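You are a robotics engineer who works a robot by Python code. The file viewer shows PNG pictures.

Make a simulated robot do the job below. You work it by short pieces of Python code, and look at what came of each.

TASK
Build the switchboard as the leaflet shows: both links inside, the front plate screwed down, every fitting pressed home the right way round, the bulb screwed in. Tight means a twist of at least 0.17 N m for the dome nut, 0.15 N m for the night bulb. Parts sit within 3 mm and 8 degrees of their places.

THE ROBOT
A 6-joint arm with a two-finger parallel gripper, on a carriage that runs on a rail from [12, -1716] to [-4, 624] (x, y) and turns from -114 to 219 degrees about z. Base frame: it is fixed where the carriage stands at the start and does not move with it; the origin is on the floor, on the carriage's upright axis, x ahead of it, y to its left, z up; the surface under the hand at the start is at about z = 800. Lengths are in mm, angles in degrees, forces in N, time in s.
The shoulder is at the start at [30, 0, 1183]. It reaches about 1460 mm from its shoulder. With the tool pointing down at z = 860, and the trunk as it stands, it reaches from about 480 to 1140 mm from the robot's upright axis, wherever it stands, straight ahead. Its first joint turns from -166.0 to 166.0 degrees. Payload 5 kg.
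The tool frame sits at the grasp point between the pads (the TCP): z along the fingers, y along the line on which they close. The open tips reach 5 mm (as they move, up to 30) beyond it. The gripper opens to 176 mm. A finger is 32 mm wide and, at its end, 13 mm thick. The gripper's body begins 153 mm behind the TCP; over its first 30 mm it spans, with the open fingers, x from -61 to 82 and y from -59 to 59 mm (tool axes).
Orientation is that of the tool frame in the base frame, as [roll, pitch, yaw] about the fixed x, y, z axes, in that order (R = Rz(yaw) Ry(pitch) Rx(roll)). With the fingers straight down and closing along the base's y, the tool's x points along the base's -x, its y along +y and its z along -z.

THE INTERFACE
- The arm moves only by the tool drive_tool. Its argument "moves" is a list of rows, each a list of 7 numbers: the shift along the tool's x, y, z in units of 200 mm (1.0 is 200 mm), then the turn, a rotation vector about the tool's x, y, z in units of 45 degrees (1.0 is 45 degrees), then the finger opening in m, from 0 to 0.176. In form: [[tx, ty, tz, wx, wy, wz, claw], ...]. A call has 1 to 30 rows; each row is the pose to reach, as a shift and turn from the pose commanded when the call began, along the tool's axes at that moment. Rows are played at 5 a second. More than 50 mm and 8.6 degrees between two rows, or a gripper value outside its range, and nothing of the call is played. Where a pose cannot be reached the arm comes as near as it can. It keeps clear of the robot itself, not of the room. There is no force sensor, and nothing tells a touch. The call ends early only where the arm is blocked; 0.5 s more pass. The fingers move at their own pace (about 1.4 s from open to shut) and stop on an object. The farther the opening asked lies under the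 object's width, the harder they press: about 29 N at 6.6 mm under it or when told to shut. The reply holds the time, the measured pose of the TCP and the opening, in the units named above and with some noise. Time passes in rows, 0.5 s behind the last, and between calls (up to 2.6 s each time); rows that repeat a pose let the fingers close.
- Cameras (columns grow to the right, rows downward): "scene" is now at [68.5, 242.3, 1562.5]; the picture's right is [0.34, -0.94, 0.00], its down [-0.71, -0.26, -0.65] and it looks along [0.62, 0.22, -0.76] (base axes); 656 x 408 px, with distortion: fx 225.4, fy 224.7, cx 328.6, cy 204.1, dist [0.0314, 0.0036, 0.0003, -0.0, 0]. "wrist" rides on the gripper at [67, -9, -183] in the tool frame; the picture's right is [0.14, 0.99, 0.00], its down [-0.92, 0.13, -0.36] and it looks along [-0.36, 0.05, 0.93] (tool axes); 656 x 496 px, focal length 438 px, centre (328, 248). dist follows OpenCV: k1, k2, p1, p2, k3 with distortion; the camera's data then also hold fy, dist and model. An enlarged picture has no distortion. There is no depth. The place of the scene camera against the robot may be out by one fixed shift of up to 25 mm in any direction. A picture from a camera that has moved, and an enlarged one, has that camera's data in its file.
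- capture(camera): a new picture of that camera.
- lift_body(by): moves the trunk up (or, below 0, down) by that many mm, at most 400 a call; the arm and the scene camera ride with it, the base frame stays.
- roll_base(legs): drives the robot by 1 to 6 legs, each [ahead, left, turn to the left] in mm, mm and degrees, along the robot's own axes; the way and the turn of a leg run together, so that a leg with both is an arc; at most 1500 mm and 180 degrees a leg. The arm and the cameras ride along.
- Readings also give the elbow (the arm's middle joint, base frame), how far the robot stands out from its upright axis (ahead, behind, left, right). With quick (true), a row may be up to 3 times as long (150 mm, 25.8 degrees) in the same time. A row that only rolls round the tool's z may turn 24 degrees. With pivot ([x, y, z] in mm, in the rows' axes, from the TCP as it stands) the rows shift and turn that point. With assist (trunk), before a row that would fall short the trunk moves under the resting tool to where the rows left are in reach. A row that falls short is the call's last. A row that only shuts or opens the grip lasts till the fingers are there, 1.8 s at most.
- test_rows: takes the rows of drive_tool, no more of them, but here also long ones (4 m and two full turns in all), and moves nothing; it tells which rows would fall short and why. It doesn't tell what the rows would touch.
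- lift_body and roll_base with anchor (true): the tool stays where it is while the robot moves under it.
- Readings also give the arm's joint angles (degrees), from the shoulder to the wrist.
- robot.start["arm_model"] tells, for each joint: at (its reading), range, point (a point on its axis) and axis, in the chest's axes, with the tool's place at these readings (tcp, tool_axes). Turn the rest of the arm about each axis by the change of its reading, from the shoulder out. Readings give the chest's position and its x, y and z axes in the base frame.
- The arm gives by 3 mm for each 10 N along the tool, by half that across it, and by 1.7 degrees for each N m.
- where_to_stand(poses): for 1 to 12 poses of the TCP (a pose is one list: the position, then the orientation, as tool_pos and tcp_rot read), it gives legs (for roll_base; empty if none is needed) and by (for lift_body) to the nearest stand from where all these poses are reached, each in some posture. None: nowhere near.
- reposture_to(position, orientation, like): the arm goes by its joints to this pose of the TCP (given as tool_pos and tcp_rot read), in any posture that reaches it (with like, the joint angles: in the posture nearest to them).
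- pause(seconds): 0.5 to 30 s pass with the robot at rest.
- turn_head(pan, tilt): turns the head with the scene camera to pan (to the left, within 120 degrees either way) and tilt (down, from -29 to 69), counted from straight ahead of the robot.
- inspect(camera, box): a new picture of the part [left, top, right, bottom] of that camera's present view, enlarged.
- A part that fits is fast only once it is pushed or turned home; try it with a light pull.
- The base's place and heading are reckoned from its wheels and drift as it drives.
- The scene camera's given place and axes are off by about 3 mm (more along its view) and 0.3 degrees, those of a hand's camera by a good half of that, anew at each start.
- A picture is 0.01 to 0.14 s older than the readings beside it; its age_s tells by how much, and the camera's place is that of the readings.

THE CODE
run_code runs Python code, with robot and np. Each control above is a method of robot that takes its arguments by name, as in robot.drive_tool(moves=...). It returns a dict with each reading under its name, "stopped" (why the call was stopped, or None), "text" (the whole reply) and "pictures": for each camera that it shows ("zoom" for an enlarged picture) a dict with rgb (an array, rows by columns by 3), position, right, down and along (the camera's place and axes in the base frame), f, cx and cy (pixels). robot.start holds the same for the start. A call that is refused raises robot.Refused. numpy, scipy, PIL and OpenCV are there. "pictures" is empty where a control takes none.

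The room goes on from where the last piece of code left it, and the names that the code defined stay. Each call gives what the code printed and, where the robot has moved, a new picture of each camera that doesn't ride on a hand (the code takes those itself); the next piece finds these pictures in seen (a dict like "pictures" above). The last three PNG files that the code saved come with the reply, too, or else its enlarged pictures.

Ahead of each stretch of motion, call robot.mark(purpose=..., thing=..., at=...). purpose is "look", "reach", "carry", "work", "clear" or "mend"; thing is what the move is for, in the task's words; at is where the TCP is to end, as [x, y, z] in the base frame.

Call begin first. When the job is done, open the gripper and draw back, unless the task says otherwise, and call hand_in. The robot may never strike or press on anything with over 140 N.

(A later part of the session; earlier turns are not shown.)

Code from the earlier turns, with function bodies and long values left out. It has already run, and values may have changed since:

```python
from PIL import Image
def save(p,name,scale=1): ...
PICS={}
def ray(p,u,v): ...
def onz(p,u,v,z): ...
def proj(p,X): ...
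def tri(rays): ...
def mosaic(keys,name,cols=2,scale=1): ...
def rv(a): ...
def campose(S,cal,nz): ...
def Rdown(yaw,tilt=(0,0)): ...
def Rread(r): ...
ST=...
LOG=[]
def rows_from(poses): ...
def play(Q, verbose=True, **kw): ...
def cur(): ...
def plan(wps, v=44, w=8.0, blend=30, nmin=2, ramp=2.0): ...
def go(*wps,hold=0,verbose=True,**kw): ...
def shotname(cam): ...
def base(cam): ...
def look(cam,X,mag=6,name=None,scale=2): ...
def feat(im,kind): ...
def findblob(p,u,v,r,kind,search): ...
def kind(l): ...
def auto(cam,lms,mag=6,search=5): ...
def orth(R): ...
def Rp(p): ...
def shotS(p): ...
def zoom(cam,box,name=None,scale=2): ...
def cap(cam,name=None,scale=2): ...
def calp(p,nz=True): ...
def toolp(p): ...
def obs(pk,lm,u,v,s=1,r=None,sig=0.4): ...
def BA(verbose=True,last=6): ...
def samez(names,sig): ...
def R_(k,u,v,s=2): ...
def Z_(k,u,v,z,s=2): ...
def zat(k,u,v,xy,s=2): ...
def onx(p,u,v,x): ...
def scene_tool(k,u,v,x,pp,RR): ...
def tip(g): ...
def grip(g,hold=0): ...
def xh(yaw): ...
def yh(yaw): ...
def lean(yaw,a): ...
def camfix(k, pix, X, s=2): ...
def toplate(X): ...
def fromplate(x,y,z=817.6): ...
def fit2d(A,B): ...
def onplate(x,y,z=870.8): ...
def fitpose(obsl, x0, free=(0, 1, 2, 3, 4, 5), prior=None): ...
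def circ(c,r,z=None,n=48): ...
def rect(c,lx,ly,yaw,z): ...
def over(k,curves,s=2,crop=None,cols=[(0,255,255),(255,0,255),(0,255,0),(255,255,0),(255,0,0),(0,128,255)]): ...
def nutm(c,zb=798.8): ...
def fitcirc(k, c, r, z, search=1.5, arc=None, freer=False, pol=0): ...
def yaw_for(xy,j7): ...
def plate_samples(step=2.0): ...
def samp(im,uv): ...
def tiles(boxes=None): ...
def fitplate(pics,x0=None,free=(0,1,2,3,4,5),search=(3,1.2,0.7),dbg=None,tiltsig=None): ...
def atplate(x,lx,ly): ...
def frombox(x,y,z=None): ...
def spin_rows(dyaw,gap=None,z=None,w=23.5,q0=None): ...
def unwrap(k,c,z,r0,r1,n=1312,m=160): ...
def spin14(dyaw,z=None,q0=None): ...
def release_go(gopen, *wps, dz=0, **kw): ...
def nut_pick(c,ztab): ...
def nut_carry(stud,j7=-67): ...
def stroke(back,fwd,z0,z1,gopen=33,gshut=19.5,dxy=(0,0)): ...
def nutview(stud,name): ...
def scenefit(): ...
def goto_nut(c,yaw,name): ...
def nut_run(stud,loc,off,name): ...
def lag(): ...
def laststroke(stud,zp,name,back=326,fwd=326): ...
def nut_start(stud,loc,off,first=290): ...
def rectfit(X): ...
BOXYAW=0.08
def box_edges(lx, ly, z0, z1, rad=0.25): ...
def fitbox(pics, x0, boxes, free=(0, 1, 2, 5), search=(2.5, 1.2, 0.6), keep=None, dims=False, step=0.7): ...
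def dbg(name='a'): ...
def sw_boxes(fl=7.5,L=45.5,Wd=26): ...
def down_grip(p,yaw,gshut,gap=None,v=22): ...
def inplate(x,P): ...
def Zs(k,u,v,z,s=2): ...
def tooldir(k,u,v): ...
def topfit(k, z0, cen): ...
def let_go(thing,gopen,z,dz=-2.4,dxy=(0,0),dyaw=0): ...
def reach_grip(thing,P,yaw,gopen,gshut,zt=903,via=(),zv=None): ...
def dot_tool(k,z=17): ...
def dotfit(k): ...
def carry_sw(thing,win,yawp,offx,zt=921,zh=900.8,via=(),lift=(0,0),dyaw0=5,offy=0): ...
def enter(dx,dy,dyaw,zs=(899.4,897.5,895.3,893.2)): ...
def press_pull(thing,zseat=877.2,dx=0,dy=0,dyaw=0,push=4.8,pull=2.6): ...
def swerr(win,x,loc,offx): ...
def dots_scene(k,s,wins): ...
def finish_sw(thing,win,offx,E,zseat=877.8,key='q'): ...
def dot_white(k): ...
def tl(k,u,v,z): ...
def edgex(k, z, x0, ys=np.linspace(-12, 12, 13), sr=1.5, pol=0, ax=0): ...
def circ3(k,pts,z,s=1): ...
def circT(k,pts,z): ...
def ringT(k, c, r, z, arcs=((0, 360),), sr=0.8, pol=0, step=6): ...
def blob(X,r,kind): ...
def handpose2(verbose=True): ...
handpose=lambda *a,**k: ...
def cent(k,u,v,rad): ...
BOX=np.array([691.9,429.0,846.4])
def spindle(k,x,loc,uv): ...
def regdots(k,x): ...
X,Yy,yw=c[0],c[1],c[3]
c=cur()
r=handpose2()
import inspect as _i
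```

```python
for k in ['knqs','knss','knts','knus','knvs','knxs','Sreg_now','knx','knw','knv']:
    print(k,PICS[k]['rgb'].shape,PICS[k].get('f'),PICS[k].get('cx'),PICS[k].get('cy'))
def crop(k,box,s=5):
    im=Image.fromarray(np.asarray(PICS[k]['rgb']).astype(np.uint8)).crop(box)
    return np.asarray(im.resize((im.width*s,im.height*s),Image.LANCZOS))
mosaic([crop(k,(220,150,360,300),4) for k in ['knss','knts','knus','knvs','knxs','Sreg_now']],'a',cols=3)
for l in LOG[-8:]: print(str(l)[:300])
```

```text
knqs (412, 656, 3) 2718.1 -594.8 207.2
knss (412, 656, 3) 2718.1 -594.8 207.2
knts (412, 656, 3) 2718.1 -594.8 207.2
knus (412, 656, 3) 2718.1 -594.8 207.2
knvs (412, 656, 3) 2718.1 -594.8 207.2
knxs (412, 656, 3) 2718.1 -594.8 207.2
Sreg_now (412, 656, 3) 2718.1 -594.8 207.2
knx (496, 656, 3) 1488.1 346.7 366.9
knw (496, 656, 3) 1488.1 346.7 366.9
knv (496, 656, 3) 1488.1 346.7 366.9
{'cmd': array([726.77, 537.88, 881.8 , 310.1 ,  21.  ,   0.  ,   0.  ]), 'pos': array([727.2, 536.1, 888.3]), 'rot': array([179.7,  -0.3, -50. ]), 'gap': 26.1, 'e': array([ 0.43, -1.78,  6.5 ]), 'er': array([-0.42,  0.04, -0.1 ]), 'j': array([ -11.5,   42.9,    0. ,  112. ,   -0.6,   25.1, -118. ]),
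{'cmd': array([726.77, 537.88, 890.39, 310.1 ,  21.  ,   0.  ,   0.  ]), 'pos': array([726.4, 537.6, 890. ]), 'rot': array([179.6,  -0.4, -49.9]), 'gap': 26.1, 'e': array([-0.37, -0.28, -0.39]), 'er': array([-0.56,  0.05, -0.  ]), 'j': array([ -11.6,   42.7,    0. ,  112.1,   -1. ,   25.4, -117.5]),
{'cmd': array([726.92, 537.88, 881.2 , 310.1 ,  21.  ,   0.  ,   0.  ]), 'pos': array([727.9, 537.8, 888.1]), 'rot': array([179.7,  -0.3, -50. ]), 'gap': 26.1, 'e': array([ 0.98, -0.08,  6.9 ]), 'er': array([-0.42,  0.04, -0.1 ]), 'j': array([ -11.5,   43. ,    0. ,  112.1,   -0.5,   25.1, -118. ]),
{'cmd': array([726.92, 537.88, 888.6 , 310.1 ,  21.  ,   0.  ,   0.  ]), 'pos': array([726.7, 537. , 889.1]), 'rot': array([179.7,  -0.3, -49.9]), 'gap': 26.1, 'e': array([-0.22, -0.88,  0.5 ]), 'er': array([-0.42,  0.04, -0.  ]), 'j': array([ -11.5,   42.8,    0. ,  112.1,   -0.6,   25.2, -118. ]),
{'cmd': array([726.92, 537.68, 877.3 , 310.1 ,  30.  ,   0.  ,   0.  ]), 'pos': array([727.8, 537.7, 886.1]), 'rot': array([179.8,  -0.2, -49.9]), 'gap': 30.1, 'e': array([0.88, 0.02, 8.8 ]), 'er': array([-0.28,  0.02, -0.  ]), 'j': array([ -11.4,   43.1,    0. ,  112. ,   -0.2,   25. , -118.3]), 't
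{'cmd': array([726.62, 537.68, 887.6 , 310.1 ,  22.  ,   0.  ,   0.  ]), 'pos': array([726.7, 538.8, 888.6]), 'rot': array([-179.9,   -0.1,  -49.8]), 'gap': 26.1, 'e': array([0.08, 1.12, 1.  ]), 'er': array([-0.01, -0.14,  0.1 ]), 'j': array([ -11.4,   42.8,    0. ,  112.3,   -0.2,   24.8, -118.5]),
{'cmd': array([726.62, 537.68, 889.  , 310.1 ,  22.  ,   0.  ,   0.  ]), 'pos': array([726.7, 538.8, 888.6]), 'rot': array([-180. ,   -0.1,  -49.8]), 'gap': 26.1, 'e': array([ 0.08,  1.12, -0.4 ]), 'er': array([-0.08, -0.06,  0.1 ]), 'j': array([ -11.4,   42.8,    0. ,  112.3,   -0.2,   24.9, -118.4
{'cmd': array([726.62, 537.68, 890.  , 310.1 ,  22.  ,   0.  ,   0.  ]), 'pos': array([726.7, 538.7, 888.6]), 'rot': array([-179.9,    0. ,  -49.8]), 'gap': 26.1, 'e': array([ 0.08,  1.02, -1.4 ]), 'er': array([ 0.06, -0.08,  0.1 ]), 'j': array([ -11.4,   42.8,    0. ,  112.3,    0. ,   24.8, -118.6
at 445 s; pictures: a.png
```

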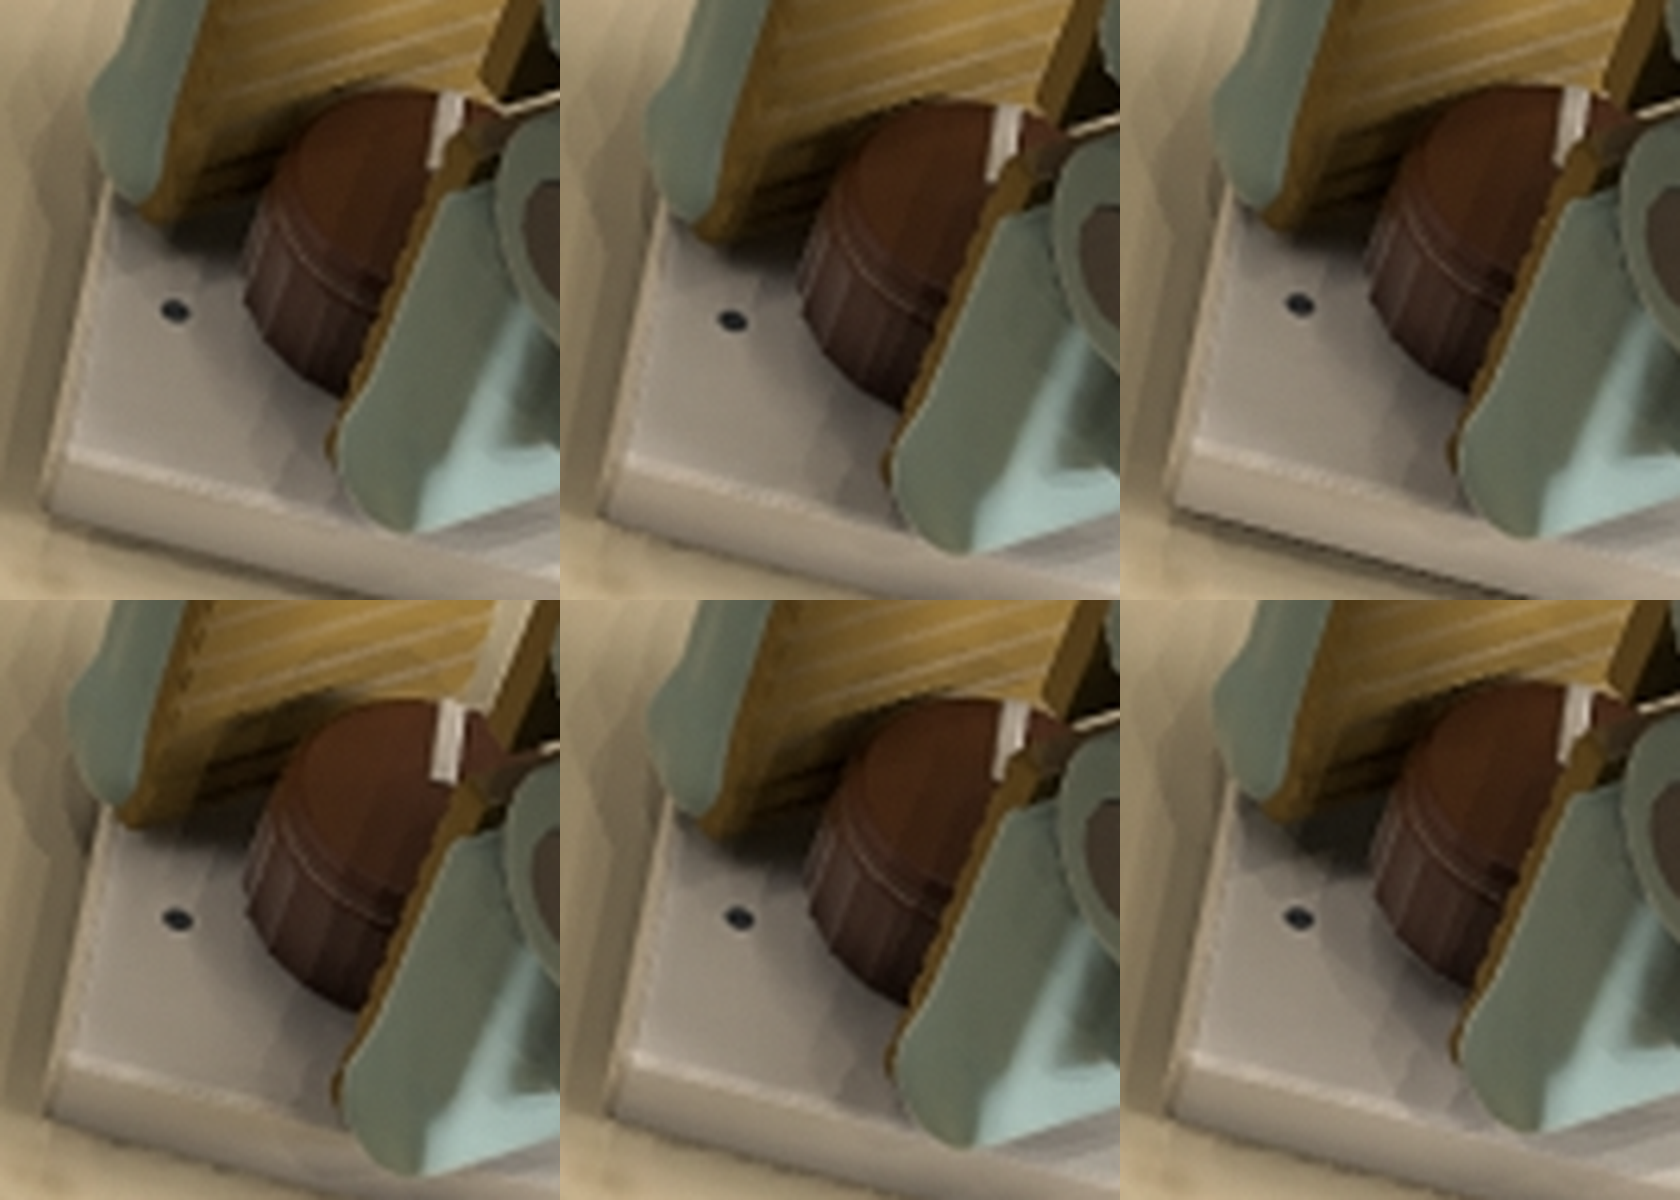

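```python
print(LOG[-1].keys())
for i,l in enumerate(LOG):
    c=l['cmd']; P=inplate(np.array([*BOX,0,0,BOXYAW]),c[:3])
    if c[2]<905 and abs(P[0])<70 and abs(P[1])<135 and i>40:
        print(i,round(l.get('t',0),1),np.round(P[:2],1),'z',round(c[2],1),'yaw',round(c[3],1),'g',c[4],l['gap'],'e',np.round(l['e'],1),'er',np.round(l['er'],2))
```

```text
dict_keys(['cmd', 'pos', 'rot', 'gap', 'e', 'er', 'j', 't', 'chest'])
73 280.6 [-49.6 116.9] z 900.5 yaw 90.1 g 41.0 45.0 e [ 1.  -1.7  0.9] er [-0.    0.2   0.12]
74 281.6 [-50.2 116.9] z 893.5 yaw 90.0 g 41.0 45.0 e [ 0.1 -1.2  1.7] er [-0.   0.2  0.2]
75 283.1 [-50.  117.1] z 872.6 yaw 90.0 g 41.0 45.0 e [ 1.4 -0.3  5.2] er [0.1 0.1 0.2]
76 283.7 [-50.  117.1] z 879.0 yaw 90.0 g 41.0 45.0 e [ 1.4 -0.3 -1.2] er [-0.   0.2  0.2]
77 284.0 [-50.  117.1] z 880.2 yaw 90.0 g 41.0 45.0 e [ 1.4 -0.3 -2.3] er [-0.   0.2  0.2]
78 285.7 [-50.  117.1] z 900.0 yaw 90.0 g 54.0 54.1 e [-1.1  1.   0.6] er [-0.   0.2  0.2]
80 293.6 [-50.   80.5] z 900.8 yaw 270.0 g 41.0 45.0 e [ 1.1 -0.1  0.5] er [-0.2  0.  -0.4]
81 294.7 [-49.9  81.3] z 893.2 yaw 270.2 g 41.0 45.0 e [ 0.9 -0.   1. ] er [-0.4   0.1  -0.05]
82 296.0 [-50.3  81. ] z 872.4 yaw 270.2 g 41.0 45.0 e [-0.3 -0.5  5.1] er [-0.1  -0.1  -0.15]
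83 296.6 [-50.3  81. ] z 879.8 yaw 270.2 g 41.0 45.0 e [-0.3 -0.4 -2.2] er [-0.2  -0.1  -0.15]
84 298.4 [-50.3  81. ] z 901.0 yaw 270.2 g 55.0 55.0 e [-0.4  0.3  0.8] er [-0.   -0.   -0.05]
86 307.1 [-50.3  40.1] z 900.8 yaw 90.0 g 41.0 45.4 e [ 1.2 -1.4 -0.2] er [-0.2  0.4  0.2]
87 308.1 [-50.3  40.5] z 893.2 yaw 89.9 g 41.0 45.4 e [0.4 1.4 1.5] er [-0.2 -0.1  0.2]
88 309.5 [-50.4  40.1] z 872.4 yaw 89.9 g 41.0 45.4 e [-0.2 -0.1  7.9] er [-0.1 -0.1  0.4]
89 310.1 [-50.4  40.1] z 879.8 yaw 89.9 g 41.0 44.8 e [-0.2 -0.1  0.5] er [-0.1 -0.1  0.4]
90 311.7 [-50.4  40.1] z 901.0 yaw 89.9 g 55.0 55.2 e [0.4 0.1 0.7] er [-0.1 -0.2  0.4]
92 319.5 [-50.4   0.7] z 901.2 yaw 90.0 g 41.0 44.7 e [ 1.1 -0.3  1.6] er [-0.3  0.2 -0. ]
93 320.5 [-50.2   0.9] z 893.2 yaw 90.0 g 41.0 44.7 e [0.6 0.3 0.4] er [-0.3   0.1   0.12]
94 321.8 [-50.    0.9] z 873.0 yaw 90.0 g 41.0 44.8 e [ 0.7 -1.2  5. ] er [-0.3   0.1   0.12]
95 322.5 [-50.    0.9] z 880.4 yaw 90.0 g 41.0 45.0 e [ 0.7 -1.2 -2.4] er [-0.3   0.1   0.12]
96 324.3 [-50.    0.9] z 901.0 yaw 90.0 g 55.0 55.1 e [0.6 0.7 1.4] er [-0.3   0.1   0.12]
98 332.2 [-50.1 -40.9] z 901.0 yaw 90.0 g 41.0 45.4 e [-1.1  0.1  2. ] er [ 0.  -0.1  0.2]
99 333.3 [-49.8 -41.1] z 893.2 yaw 90.0 g 41.0 45.4 e [ 0.1 -1.2  1.3] er [ 0.   -0.1   0.23]
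100 334.6 [-50.  -41.4] z 872.2 yaw 90.0 g 41.0 45.4 e [0.3 0.5 6.8] er [-0.    0.    0.13]
101 335.2 [-50.  -41.4] z 879.6 yaw 90.0 g 41.0 45.4 e [ 0.2  0.5 -0.6] er [-0.    0.    0.13]
102 336.8 [-50.  -41.4] z 901.0 yaw 90.0 g 55.0 55.3 e [1.4 0.5 1.1] er [ 0.   -0.1   0.13]
104 345.7 [-50.  -79.5] z 901.0 yaw 90.0 g 41.0 44.5 e [-2.  -0.9  1.4] er [-0.  -0.   0.1]
105 346.9 [-49.  -79.5] z 893.2 yaw 90.0 g 41.0 44.5 e [-0.5 -0.6  0.9] er [0.1  0.   0.06]
106 348.2 [-49.2 -79.4] z 872.6 yaw 90.0 g 41.0 44.5 e [-0.1  0.3  6.3] er [ 0.   -0.1   0.06]
107 348.8 [-49.2 -79.4] z 880.0 yaw 90.0 g 41.0 44.5 e [-0.1  0.3 -1.1] er [ 0.   -0.1   0.06]
108 350.5 [-49.2 -79.4] z 901.0 yaw 90.0 g 55.0 55.1 e [ 0.4 -0.6 -0.3] er [ 0.1  -0.1   0.06]
110 357.1 [ -49.6 -116.5] z 901.0 yaw 90.0 g 41.0 45.2 e [ 0.7 -0.3  1.6] er [-0.1 -0.   0.1]
111 358.2 [ -49.9 -116.7] z 893.2 yaw 90.0 g 41.0 45.2 e [ 0.4 -1.6  0.7] er [ 0.   -0.1  -0.03]
112 359.6 [ -49.9 -116.5] z 872.7 yaw 90.0 g 41.0 45.2 e [ 0.3 -0.9  5.9] er [-0.   -0.    0.07]
113 360.3 [ -49.9 -116.5] z 880.1 yaw 90.0 g 41.0 45.2 e [ 0.3 -0.9 -1.5] er [-0.   -0.    0.07]
114 361.9 [ -49.9 -116.5] z 901.0 yaw 90.0 g 54.0 54.2 e [-0.6  0.2  1.9] er [-0.1  -0.2   0.07]
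116 370.6 [ 36.4 108.2] z 900.8 yaw 180.1 g 45.0 48.8 e [-0.2 -0.9 -0.2] er [-0.   0.2  0.1]
117 371.7 [ 36.3 108.4] z 893.2 yaw 180.1 g 45.0 48.8 e [ 0.7 -1.2  0.5] er [-0.    0.1  -0.04]
118 373.1 [ 36.2 108.5] z 872.2 yaw 180.1 g 45.0 48.8 e [ 1.3 -1.3  5.5] er [ 0.1   0.   -0.04]
119 374.0 [ 36.2 108.5] z 879.6 yaw 180.1 g 45.0 48.8 e [-0.1 -0.4  0.3] er [-0.    0.2   0.06]
120 375.1 [ 36.1 108.6] z 868.0 yaw 180.2 g 41.5 48.8 e [-0.6 -0.4 10.2] er [ 0.1  0.  -0.1]
121 376.1 [ 36.1 108.6] z 880.2 yaw 180.2 g 41.5 48.8 e [0.6 0.3 0.3] er [ 0.1  0.1 -0.1]
122 377.2 [ 36.1 108.6] z 879.6 yaw 180.2 g 44.5 48.8 e [0.9 0.  1. ] er [ 0.1  0.1 -0.1]
123 378.0 [ 36.1 108.6] z 874.0 yaw 180.2 g 44.5 48.8 e [0.9 0.  6.6] er [ 0.1  0.1 -0.1]
124 378.6 [ 36.1 108.6] z 882.0 yaw 180.2 g 44.5 48.8 e [ 0.9  0.  -1.4] er [ 0.1  0.1 -0.1]
125 380.3 [ 36.1 108.6] z 904.0 yaw 180.2 g 60.0 60.3 e [0.7 0.1 0.6] er [ 0.1  0.  -0.1]
127 387.2 [35.1 35.3] z 902.2 yaw 90.2 g 50.5 54.6 e [0.9 1.4 1.6] er [-0.2 -0.   0.2]
128 388.4 [35.4 35.5] z 894.4 yaw 90.2 g 50.5 54.6 e [-0.3 -1.9  0.3] er [-0.1 -0.   0.2]
129 389.9 [35.6 35.6] z 873.5 yaw 90.2 g 50.5 54.6 e [-0.6 -0.4  5.9] er [-0.1 -0.   0.1]
130 390.5 [35.6 35.6] z 881.3 yaw 90.2 g 50.5 54.6 e [-0.6 -0.4 -1.9] er [-0.1 -0.   0.1]
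131 392.2 [35.6 35.6] z 902.0 yaw 90.2 g 65.0 65.1 e [0.6 0.5 1.8] er [-0.1 -0.1  0.1]
134 398.7 [ 35.3 -27.6] z 899.3 yaw 180.2 g 27.2 32.0 e [0.1 0.4 1.1] er [-0.1  -0.1   0.05]
135 399.9 [ 35.5 -27.5] z 891.6 yaw 180.2 g 27.2 32.0 e [-0.3 -1.3  2.1] er [-0.2  -0.1  -0.15]
136 401.2 [ 35.5 -27.5] z 874.3 yaw 180.2 g 27.2 32.0 e [ 0.6 -0.6  6.5] er [-0.1  -0.1  -0.15]
137 401.9 [ 35.5 -27.5] z 882.3 yaw 180.2 g 27.2 32.0 e [ 0.6 -0.6 -1.5] er [-0.1  -0.1  -0.15]
138 403.5 [ 35.5 -27.5] z 902.0 yaw 180.2 g 38.0 38.3 e [0.8 0.1 1.9] er [-0.1  -0.2  -0.15]
141 410.6 [ 35.4 -95.6] z 904.2 yaw 180.1 g 33.0 37.9 e [ 1.  -0.6  0.7] er [ 0.1  0.1 -0.1]
142 411.9 [ 35.5 -95.9] z 897.4 yaw 180.2 g 33.0 37.9 e [-0.9 -1.2  0.9] er [ 0.   -0.2  -0.15]
143 413.4 [ 35.6 -95.8] z 879.7 yaw 180.2 g 33.0 37.9 e [ 1.1 -0.2  4.5] er [-0.   -0.   -0.15]
144 414.0 [ 35.6 -95.8] z 887.9 yaw 180.2 g 33.0 37.9 e [ 1.2 -0.2 -3.6] er [-0.   -0.   -0.15]
148 422.1 [ 34.5 -28.9] z 898.2 yaw 180.1 g 17.0 22.1 e [-0.1  1.4  3.5] er [0.1  0.1  0.05]
149 423.6 [ 34.9 -28.8] z 885.8 yaw 180.1 g 17.0 22.1 e [ 2.   0.1 10.6] er [ 0.2  -0.2   0.05]
150 424.2 [ 34.9 -28.8] z 894.4 yaw 180.1 g 17.0 22.1 e [2. 0. 2.] er [ 0.2  -0.2   0.05]
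151 424.6 [ 34.9 -28.8] z 897.2 yaw 180.1 g 17.0 22.1 e [ 1.9 -0.1 -0.8] er [ 0.2  -0.2   0.05]
154 434.4 [ 35.3 108.1] z 900.6 yaw 310.3 g 21.0 26.1 e [-0.2  0.2  1.3] er [-0.28  0.02 -0.1 ]
155 435.5 [ 35.2 108.8] z 893.6 yaw 310.1 g 21.0 26.1 e [ 1.9 -0.3  0.2] er [-0.28  0.02 -0.  ]
156 436.8 [ 35.  108.8] z 881.8 yaw 310.1 g 21.0 26.1 e [ 0.4 -1.8  6.5] er [-0.42  0.04 -0.1 ]
157 437.7 [ 35.  108.8] z 890.4 yaw 310.1 g 21.0 26.1 e [-0.4 -0.3 -0.4] er [-0.56  0.05 -0.  ]
158 438.8 [ 35.2 108.8] z 881.2 yaw 310.1 g 21.0 26.1 e [ 1.  -0.1  6.9] er [-0.42  0.04 -0.1 ]
159 439.8 [ 35.2 108.8] z 888.6 yaw 310.1 g 21.0 26.1 e [-0.2 -0.9  0.5] er [-0.42  0.04 -0.  ]
160 442.1 [ 35.2 108.6] z 877.3 yaw 310.1 g 30.0 30.1 e [0.9 0.  8.8] er [-0.28  0.02 -0.  ]
161 443.5 [ 34.9 108.6] z 887.6 yaw 310.1 g 22.0 26.1 e [0.1 1.1 1. ] er [-0.01 -0.14  0.1 ]
162 443.9 [ 34.9 108.6] z 889.0 yaw 310.1 g 22.0 26.1 e [ 0.1  1.1 -0.4] er [-0.08 -0.06  0.1 ]
163 444.3 [ 34.9 108.6] z 890.0 yaw 310.1 g 22.0 26.1 e [ 0.1  1.  -1.4] er [ 0.06 -0.08  0.1 ]
at 445 s; pictures: none, as the robot has not moved
```

```python
for i,l in enumerate(LOG[:73]):
    c=l['cmd']; P=inplate(np.array([*BOX,0,0,BOXYAW]),c[:3])
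    print(i,round(l.get('t',0),1),np.round(P[:2],1),'z',round(c[2],1),'yaw',round(c[3],1),'g',c[4],l['gap'],'e',np.round(l['e'],1),'er',np.round(l['er'],2))
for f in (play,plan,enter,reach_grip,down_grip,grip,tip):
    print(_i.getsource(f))
print(list(PICS.keys()))
```

```text
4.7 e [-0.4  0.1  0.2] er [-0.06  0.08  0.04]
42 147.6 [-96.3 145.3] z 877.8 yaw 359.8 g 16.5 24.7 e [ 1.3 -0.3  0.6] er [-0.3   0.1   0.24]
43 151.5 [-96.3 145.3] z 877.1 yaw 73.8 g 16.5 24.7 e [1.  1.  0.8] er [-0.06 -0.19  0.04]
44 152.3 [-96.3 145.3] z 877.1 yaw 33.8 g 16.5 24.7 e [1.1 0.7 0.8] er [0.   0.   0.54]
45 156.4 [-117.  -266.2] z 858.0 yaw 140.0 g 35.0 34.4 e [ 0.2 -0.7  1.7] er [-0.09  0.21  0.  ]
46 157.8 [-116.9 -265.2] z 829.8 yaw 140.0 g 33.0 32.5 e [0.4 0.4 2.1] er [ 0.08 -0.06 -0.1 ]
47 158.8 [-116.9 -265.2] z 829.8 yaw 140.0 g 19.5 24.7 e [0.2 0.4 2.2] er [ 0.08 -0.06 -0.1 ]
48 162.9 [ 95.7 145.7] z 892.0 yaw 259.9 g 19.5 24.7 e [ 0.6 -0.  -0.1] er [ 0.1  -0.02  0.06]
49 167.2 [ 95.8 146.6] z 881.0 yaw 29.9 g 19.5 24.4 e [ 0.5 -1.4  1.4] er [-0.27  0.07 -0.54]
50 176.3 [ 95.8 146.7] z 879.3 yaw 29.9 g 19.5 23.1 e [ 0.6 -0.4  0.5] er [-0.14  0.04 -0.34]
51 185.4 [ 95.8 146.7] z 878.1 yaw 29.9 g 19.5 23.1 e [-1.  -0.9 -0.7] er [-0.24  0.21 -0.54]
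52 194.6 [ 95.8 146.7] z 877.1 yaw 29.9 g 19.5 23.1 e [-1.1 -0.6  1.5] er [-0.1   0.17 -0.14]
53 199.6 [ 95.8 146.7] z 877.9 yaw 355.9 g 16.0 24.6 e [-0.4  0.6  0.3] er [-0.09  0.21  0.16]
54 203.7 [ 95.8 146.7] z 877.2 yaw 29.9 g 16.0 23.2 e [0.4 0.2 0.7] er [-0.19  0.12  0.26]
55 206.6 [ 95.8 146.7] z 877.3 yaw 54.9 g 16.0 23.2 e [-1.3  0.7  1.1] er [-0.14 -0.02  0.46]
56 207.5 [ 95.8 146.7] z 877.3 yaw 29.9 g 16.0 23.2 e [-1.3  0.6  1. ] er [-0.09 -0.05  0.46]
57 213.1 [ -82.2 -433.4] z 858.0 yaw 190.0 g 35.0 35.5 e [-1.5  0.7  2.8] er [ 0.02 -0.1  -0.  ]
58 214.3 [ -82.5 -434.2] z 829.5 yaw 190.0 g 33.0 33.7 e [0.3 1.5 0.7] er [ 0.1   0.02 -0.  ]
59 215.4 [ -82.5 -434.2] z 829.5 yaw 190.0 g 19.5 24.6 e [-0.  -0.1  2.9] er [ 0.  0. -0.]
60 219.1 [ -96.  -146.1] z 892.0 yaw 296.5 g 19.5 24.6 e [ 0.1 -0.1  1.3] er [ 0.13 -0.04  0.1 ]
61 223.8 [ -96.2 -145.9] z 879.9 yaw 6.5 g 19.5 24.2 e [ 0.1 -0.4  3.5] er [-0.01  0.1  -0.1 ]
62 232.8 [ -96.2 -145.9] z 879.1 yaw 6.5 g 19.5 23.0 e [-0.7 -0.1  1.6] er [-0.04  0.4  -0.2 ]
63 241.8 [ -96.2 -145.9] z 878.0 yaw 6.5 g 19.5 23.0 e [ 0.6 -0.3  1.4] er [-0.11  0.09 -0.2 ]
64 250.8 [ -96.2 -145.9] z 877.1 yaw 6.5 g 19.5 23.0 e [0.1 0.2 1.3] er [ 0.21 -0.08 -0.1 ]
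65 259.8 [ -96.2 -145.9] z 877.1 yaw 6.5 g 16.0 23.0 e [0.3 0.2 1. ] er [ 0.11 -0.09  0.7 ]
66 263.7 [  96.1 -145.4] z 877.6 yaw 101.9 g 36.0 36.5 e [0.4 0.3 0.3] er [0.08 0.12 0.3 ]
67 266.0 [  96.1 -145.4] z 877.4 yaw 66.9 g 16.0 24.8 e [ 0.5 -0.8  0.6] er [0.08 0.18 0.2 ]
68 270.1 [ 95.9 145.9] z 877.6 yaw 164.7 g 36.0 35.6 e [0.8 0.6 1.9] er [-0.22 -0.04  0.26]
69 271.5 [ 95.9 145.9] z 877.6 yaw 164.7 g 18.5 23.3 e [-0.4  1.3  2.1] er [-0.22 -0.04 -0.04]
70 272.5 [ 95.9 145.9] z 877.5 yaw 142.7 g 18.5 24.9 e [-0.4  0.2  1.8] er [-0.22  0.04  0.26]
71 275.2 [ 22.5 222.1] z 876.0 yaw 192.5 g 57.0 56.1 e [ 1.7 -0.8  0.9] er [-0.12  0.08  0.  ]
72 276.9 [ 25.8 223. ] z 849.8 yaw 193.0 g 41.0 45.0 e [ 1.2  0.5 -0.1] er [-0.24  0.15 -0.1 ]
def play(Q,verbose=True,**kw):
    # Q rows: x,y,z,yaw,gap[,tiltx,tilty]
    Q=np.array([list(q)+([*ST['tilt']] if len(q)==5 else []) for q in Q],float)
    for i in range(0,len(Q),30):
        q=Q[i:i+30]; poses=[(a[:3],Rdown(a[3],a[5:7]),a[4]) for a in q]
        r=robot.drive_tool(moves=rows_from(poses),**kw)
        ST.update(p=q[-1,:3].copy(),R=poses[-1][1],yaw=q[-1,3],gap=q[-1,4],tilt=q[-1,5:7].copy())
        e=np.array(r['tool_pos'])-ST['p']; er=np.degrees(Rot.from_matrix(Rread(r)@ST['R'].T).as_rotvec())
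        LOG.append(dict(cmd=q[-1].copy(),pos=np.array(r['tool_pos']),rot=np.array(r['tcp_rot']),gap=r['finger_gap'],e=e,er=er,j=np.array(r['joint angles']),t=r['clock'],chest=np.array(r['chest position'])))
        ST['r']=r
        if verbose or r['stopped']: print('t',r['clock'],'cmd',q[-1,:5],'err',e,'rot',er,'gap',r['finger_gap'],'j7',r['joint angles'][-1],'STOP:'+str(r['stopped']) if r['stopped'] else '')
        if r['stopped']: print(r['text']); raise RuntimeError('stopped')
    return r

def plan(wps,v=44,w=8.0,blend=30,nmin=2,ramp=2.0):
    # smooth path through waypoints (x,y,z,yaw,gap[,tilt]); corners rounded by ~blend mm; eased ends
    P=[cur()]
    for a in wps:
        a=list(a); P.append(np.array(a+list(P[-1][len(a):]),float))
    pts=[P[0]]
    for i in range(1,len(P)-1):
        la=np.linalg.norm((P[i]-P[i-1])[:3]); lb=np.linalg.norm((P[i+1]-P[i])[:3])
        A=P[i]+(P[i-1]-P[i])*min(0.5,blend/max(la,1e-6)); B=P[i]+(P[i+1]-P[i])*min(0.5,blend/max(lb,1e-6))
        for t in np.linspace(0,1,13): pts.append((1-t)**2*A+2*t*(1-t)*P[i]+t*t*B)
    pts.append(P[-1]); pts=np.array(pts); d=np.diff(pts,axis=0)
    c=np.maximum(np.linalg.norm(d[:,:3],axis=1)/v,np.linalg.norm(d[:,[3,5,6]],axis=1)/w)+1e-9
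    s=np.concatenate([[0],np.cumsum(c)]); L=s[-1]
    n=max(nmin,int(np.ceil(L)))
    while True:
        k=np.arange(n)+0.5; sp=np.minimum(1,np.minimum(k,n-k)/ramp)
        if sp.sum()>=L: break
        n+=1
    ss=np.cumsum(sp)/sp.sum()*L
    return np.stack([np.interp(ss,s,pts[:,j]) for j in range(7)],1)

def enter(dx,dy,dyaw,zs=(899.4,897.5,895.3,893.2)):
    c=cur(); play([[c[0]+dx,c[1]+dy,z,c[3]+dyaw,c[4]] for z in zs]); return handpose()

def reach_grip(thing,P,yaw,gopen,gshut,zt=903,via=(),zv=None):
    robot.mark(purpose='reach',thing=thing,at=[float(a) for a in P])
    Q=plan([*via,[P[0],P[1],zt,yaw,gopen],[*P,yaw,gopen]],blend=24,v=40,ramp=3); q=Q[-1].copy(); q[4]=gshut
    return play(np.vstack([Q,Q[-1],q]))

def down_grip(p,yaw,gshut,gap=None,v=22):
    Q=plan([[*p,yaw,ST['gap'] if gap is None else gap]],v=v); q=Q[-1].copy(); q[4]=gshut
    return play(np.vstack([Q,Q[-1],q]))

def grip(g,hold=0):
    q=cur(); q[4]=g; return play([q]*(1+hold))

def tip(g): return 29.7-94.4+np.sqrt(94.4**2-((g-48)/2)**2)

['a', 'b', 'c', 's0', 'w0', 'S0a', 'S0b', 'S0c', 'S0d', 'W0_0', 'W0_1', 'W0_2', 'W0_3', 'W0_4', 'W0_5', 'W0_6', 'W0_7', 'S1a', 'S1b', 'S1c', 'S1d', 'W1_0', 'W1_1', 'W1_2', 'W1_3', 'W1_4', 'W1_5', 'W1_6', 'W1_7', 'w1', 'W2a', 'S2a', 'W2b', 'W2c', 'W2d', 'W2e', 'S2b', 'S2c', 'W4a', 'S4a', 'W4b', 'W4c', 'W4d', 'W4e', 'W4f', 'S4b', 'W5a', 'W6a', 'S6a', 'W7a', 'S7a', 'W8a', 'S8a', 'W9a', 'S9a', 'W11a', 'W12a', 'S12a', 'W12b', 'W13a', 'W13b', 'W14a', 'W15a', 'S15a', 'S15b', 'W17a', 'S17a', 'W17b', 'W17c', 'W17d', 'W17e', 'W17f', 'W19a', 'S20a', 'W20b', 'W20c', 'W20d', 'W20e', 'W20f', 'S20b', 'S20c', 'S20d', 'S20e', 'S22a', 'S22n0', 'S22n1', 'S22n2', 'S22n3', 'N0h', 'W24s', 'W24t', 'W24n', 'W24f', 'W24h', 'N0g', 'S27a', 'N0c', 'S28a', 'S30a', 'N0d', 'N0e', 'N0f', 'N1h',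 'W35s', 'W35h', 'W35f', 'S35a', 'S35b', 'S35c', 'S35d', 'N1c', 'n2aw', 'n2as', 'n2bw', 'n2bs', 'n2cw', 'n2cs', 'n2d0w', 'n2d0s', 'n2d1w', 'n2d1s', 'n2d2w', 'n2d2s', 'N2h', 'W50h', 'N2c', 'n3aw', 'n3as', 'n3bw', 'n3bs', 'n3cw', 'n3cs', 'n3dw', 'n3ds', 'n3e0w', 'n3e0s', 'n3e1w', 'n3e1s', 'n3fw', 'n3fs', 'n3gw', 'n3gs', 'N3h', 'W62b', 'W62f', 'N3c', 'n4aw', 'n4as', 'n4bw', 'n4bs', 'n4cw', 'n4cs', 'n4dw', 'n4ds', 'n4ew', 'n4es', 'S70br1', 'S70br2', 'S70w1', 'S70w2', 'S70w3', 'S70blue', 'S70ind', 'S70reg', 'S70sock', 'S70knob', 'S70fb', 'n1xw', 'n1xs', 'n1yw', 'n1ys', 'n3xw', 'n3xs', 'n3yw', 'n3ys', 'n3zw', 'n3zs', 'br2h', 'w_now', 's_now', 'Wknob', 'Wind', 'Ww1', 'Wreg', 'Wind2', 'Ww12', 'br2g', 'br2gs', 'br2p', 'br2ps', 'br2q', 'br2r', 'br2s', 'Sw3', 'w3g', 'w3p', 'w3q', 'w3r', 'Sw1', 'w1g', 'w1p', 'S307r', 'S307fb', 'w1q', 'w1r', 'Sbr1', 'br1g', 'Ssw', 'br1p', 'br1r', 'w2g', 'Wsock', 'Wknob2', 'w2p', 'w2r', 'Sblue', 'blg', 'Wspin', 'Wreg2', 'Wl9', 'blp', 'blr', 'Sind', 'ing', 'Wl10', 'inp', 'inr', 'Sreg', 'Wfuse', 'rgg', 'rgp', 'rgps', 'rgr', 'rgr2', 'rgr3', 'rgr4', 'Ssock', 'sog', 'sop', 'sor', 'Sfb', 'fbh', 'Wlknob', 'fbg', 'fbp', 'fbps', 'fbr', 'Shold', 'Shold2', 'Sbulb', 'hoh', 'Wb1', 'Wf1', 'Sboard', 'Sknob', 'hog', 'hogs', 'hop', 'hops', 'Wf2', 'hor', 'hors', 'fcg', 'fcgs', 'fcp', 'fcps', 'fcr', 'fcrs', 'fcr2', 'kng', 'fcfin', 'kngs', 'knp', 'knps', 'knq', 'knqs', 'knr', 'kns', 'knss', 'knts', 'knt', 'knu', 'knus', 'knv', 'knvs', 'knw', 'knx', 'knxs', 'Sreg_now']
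at 445 s; pictures: none, as the robot has not moved
```

```python
for i,l in enumerate(LOG[:24]):
    c=l['cmd']; P=inplate(np.array([*BOX,0,0,BOXYAW]),c[:3])
    print(i,round(l.get('t',0),1),np.round(P[:2],1),'z',round(c[2],1),'yaw',round(c[3],1),'g',c[4],l['gap'],'e',np.round(l['e'],1),'er',np.round(l['er'],2))
mosaic(['a','b','c','S0a','S0b','S0c'],'a',cols=3)
mosaic(['W5a','W6a','S6a','W7a','S7a','W8a','S8a','W9a','S9a'],'b',cols=3)
mosaic(['W11a','W12a','S12a','W12b','W13a','W13b','W14a','W15a','S15a'],'c',cols=3)
```

```text
0 11.4 [177.3 110.5] z 895.0 yaw 254.6 g 36.0 36.6 e [-0.8  0.1  0.8] er [ 0.07 -0.12 -0.  ]
1 12.6 [178.2 114.4] z 830.7 yaw 254.6 g 30.0 30.3 e [0.2 1.1 1.1] er [ 0.1  -0.03  0.02]
2 13.4 [178.2 114.4] z 830.7 yaw 254.6 g 8.0 6.7 e [0.8 0.2 0. ] er [ 0.07 -0.12  0.02]
3 15.1 [250.9 108.3] z 830.8 yaw 271.8 g 26.0 25.9 e [-1.6 -0.   1.2] er [-0.2   0.09 -0.19]
4 15.9 [250.9 108.3] z 830.8 yaw 271.8 g 12.5 16.0 e [-1.3 -0.2  1. ] er [-0.2  -0.1   0.05]
5 18.6 [-12.5  58.5] z 847.5 yaw 270.4 g 12.5 16.0 e [-0.3  0.1  0.8] er [0.1  0.2  0.04]
6 20.0 [-12.4  58.2] z 835.3 yaw 270.4 g 12.5 16.0 e [-0.6 -0.7  4.7] er [-0.2  -0.   -0.02]
7 20.8 [-12.4  58.2] z 841.3 yaw 270.4 g 12.5 16.0 e [-0.5 -0.8 -1.2] er [ 0.1   0.1  -0.04]
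8 21.7 [-12.4  58.2] z 839.5 yaw 270.4 g 26.0 26.6 e [-0.5 -0.9  0.9] er [ 0.1   0.   -0.02]
9 24.2 [178.6 -67.7] z 830.8 yaw 314.6 g 27.0 26.6 e [0.6 1.7 2.2] er [-0.07  0.07 -0.21]
10 24.7 [178.6 -67.7] z 830.8 yaw 314.6 g 12.5 16.1 e [0.8 1.8 2. ] er [ 0.   -0.   -0.19]
11 27.2 [-11.7 -61.5] z 847.5 yaw 270.4 g 12.5 16.1 e [-1.   1.   1.2] er [-0.    0.2   0.24]
12 28.6 [-11.1 -62.7] z 835.3 yaw 270.4 g 12.5 16.1 e [0.2 0.9 5.2] er [-0.    0.29  0.22]
13 29.5 [-11.1 -62.7] z 840.3 yaw 270.4 g 12.5 16.1 e [-0.2  1.  -0.8] er [-0.    0.2   0.24]
14 30.3 [-11.1 -62.7] z 839.3 yaw 270.4 g 26.0 26.4 e [-0.2 -1.2  0.7] er [0.1  0.29 0.22]
15 34.0 [ 309.5 -279.8] z 875.0 yaw 180.4 g 37.0 37.3 e [ 0.4 -0.7  1. ] er [ 0.1   0.1  -0.12]
16 35.4 [ 310. -280.] z 837.0 yaw 180.5 g 36.0 35.6 e [ 1.5 -0.1  0.7] er [-0.3   0.1  -0.18]
17 36.8 [ 310. -280.] z 837.0 yaw 180.5 g 20.5 28.0 e [ 1.4 -0.2  0.6] er [-0.4  -0.1  -0.18]
18 41.1 [28.8 -2.6] z 890.0 yaw 180.4 g 20.5 28.0 e [ 0.8 -1.3  1.3] er [-0.4  -0.1  -0.15]
19 42.3 [29.1 -2.7] z 873.0 yaw 180.4 g 20.5 28.0 e [0.9 1.1 0.7] er [-0.4  -0.1  -0.15]
20 43.1 [29.1 -2.7] z 863.5 yaw 180.4 g 20.5 28.0 e [ 0.7 -0.1  3.4] er [-0.3  -0.   -0.05]
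21 43.9 [29.1 -2.7] z 865.5 yaw 180.4 g 36.0 36.2 e [-0.1  0.3  0. ] er [-0.3  -0.   -0.05]
22 47.4 [ 103.6 -248. ] z 858.0 yaw 270.0 g 36.0 36.2 e [-0.5  1.   0.2] er [-0.1  0.  -0.1]
23 48.7 [ 104.3 -248.2] z 829.6 yaw 270.0 g 33.0 33.2 e [-0.4 -0.8  2.7] er [-0.1 -0.1 -0.1]
at 445 s; pictures: a.png, b.png, c.png
```

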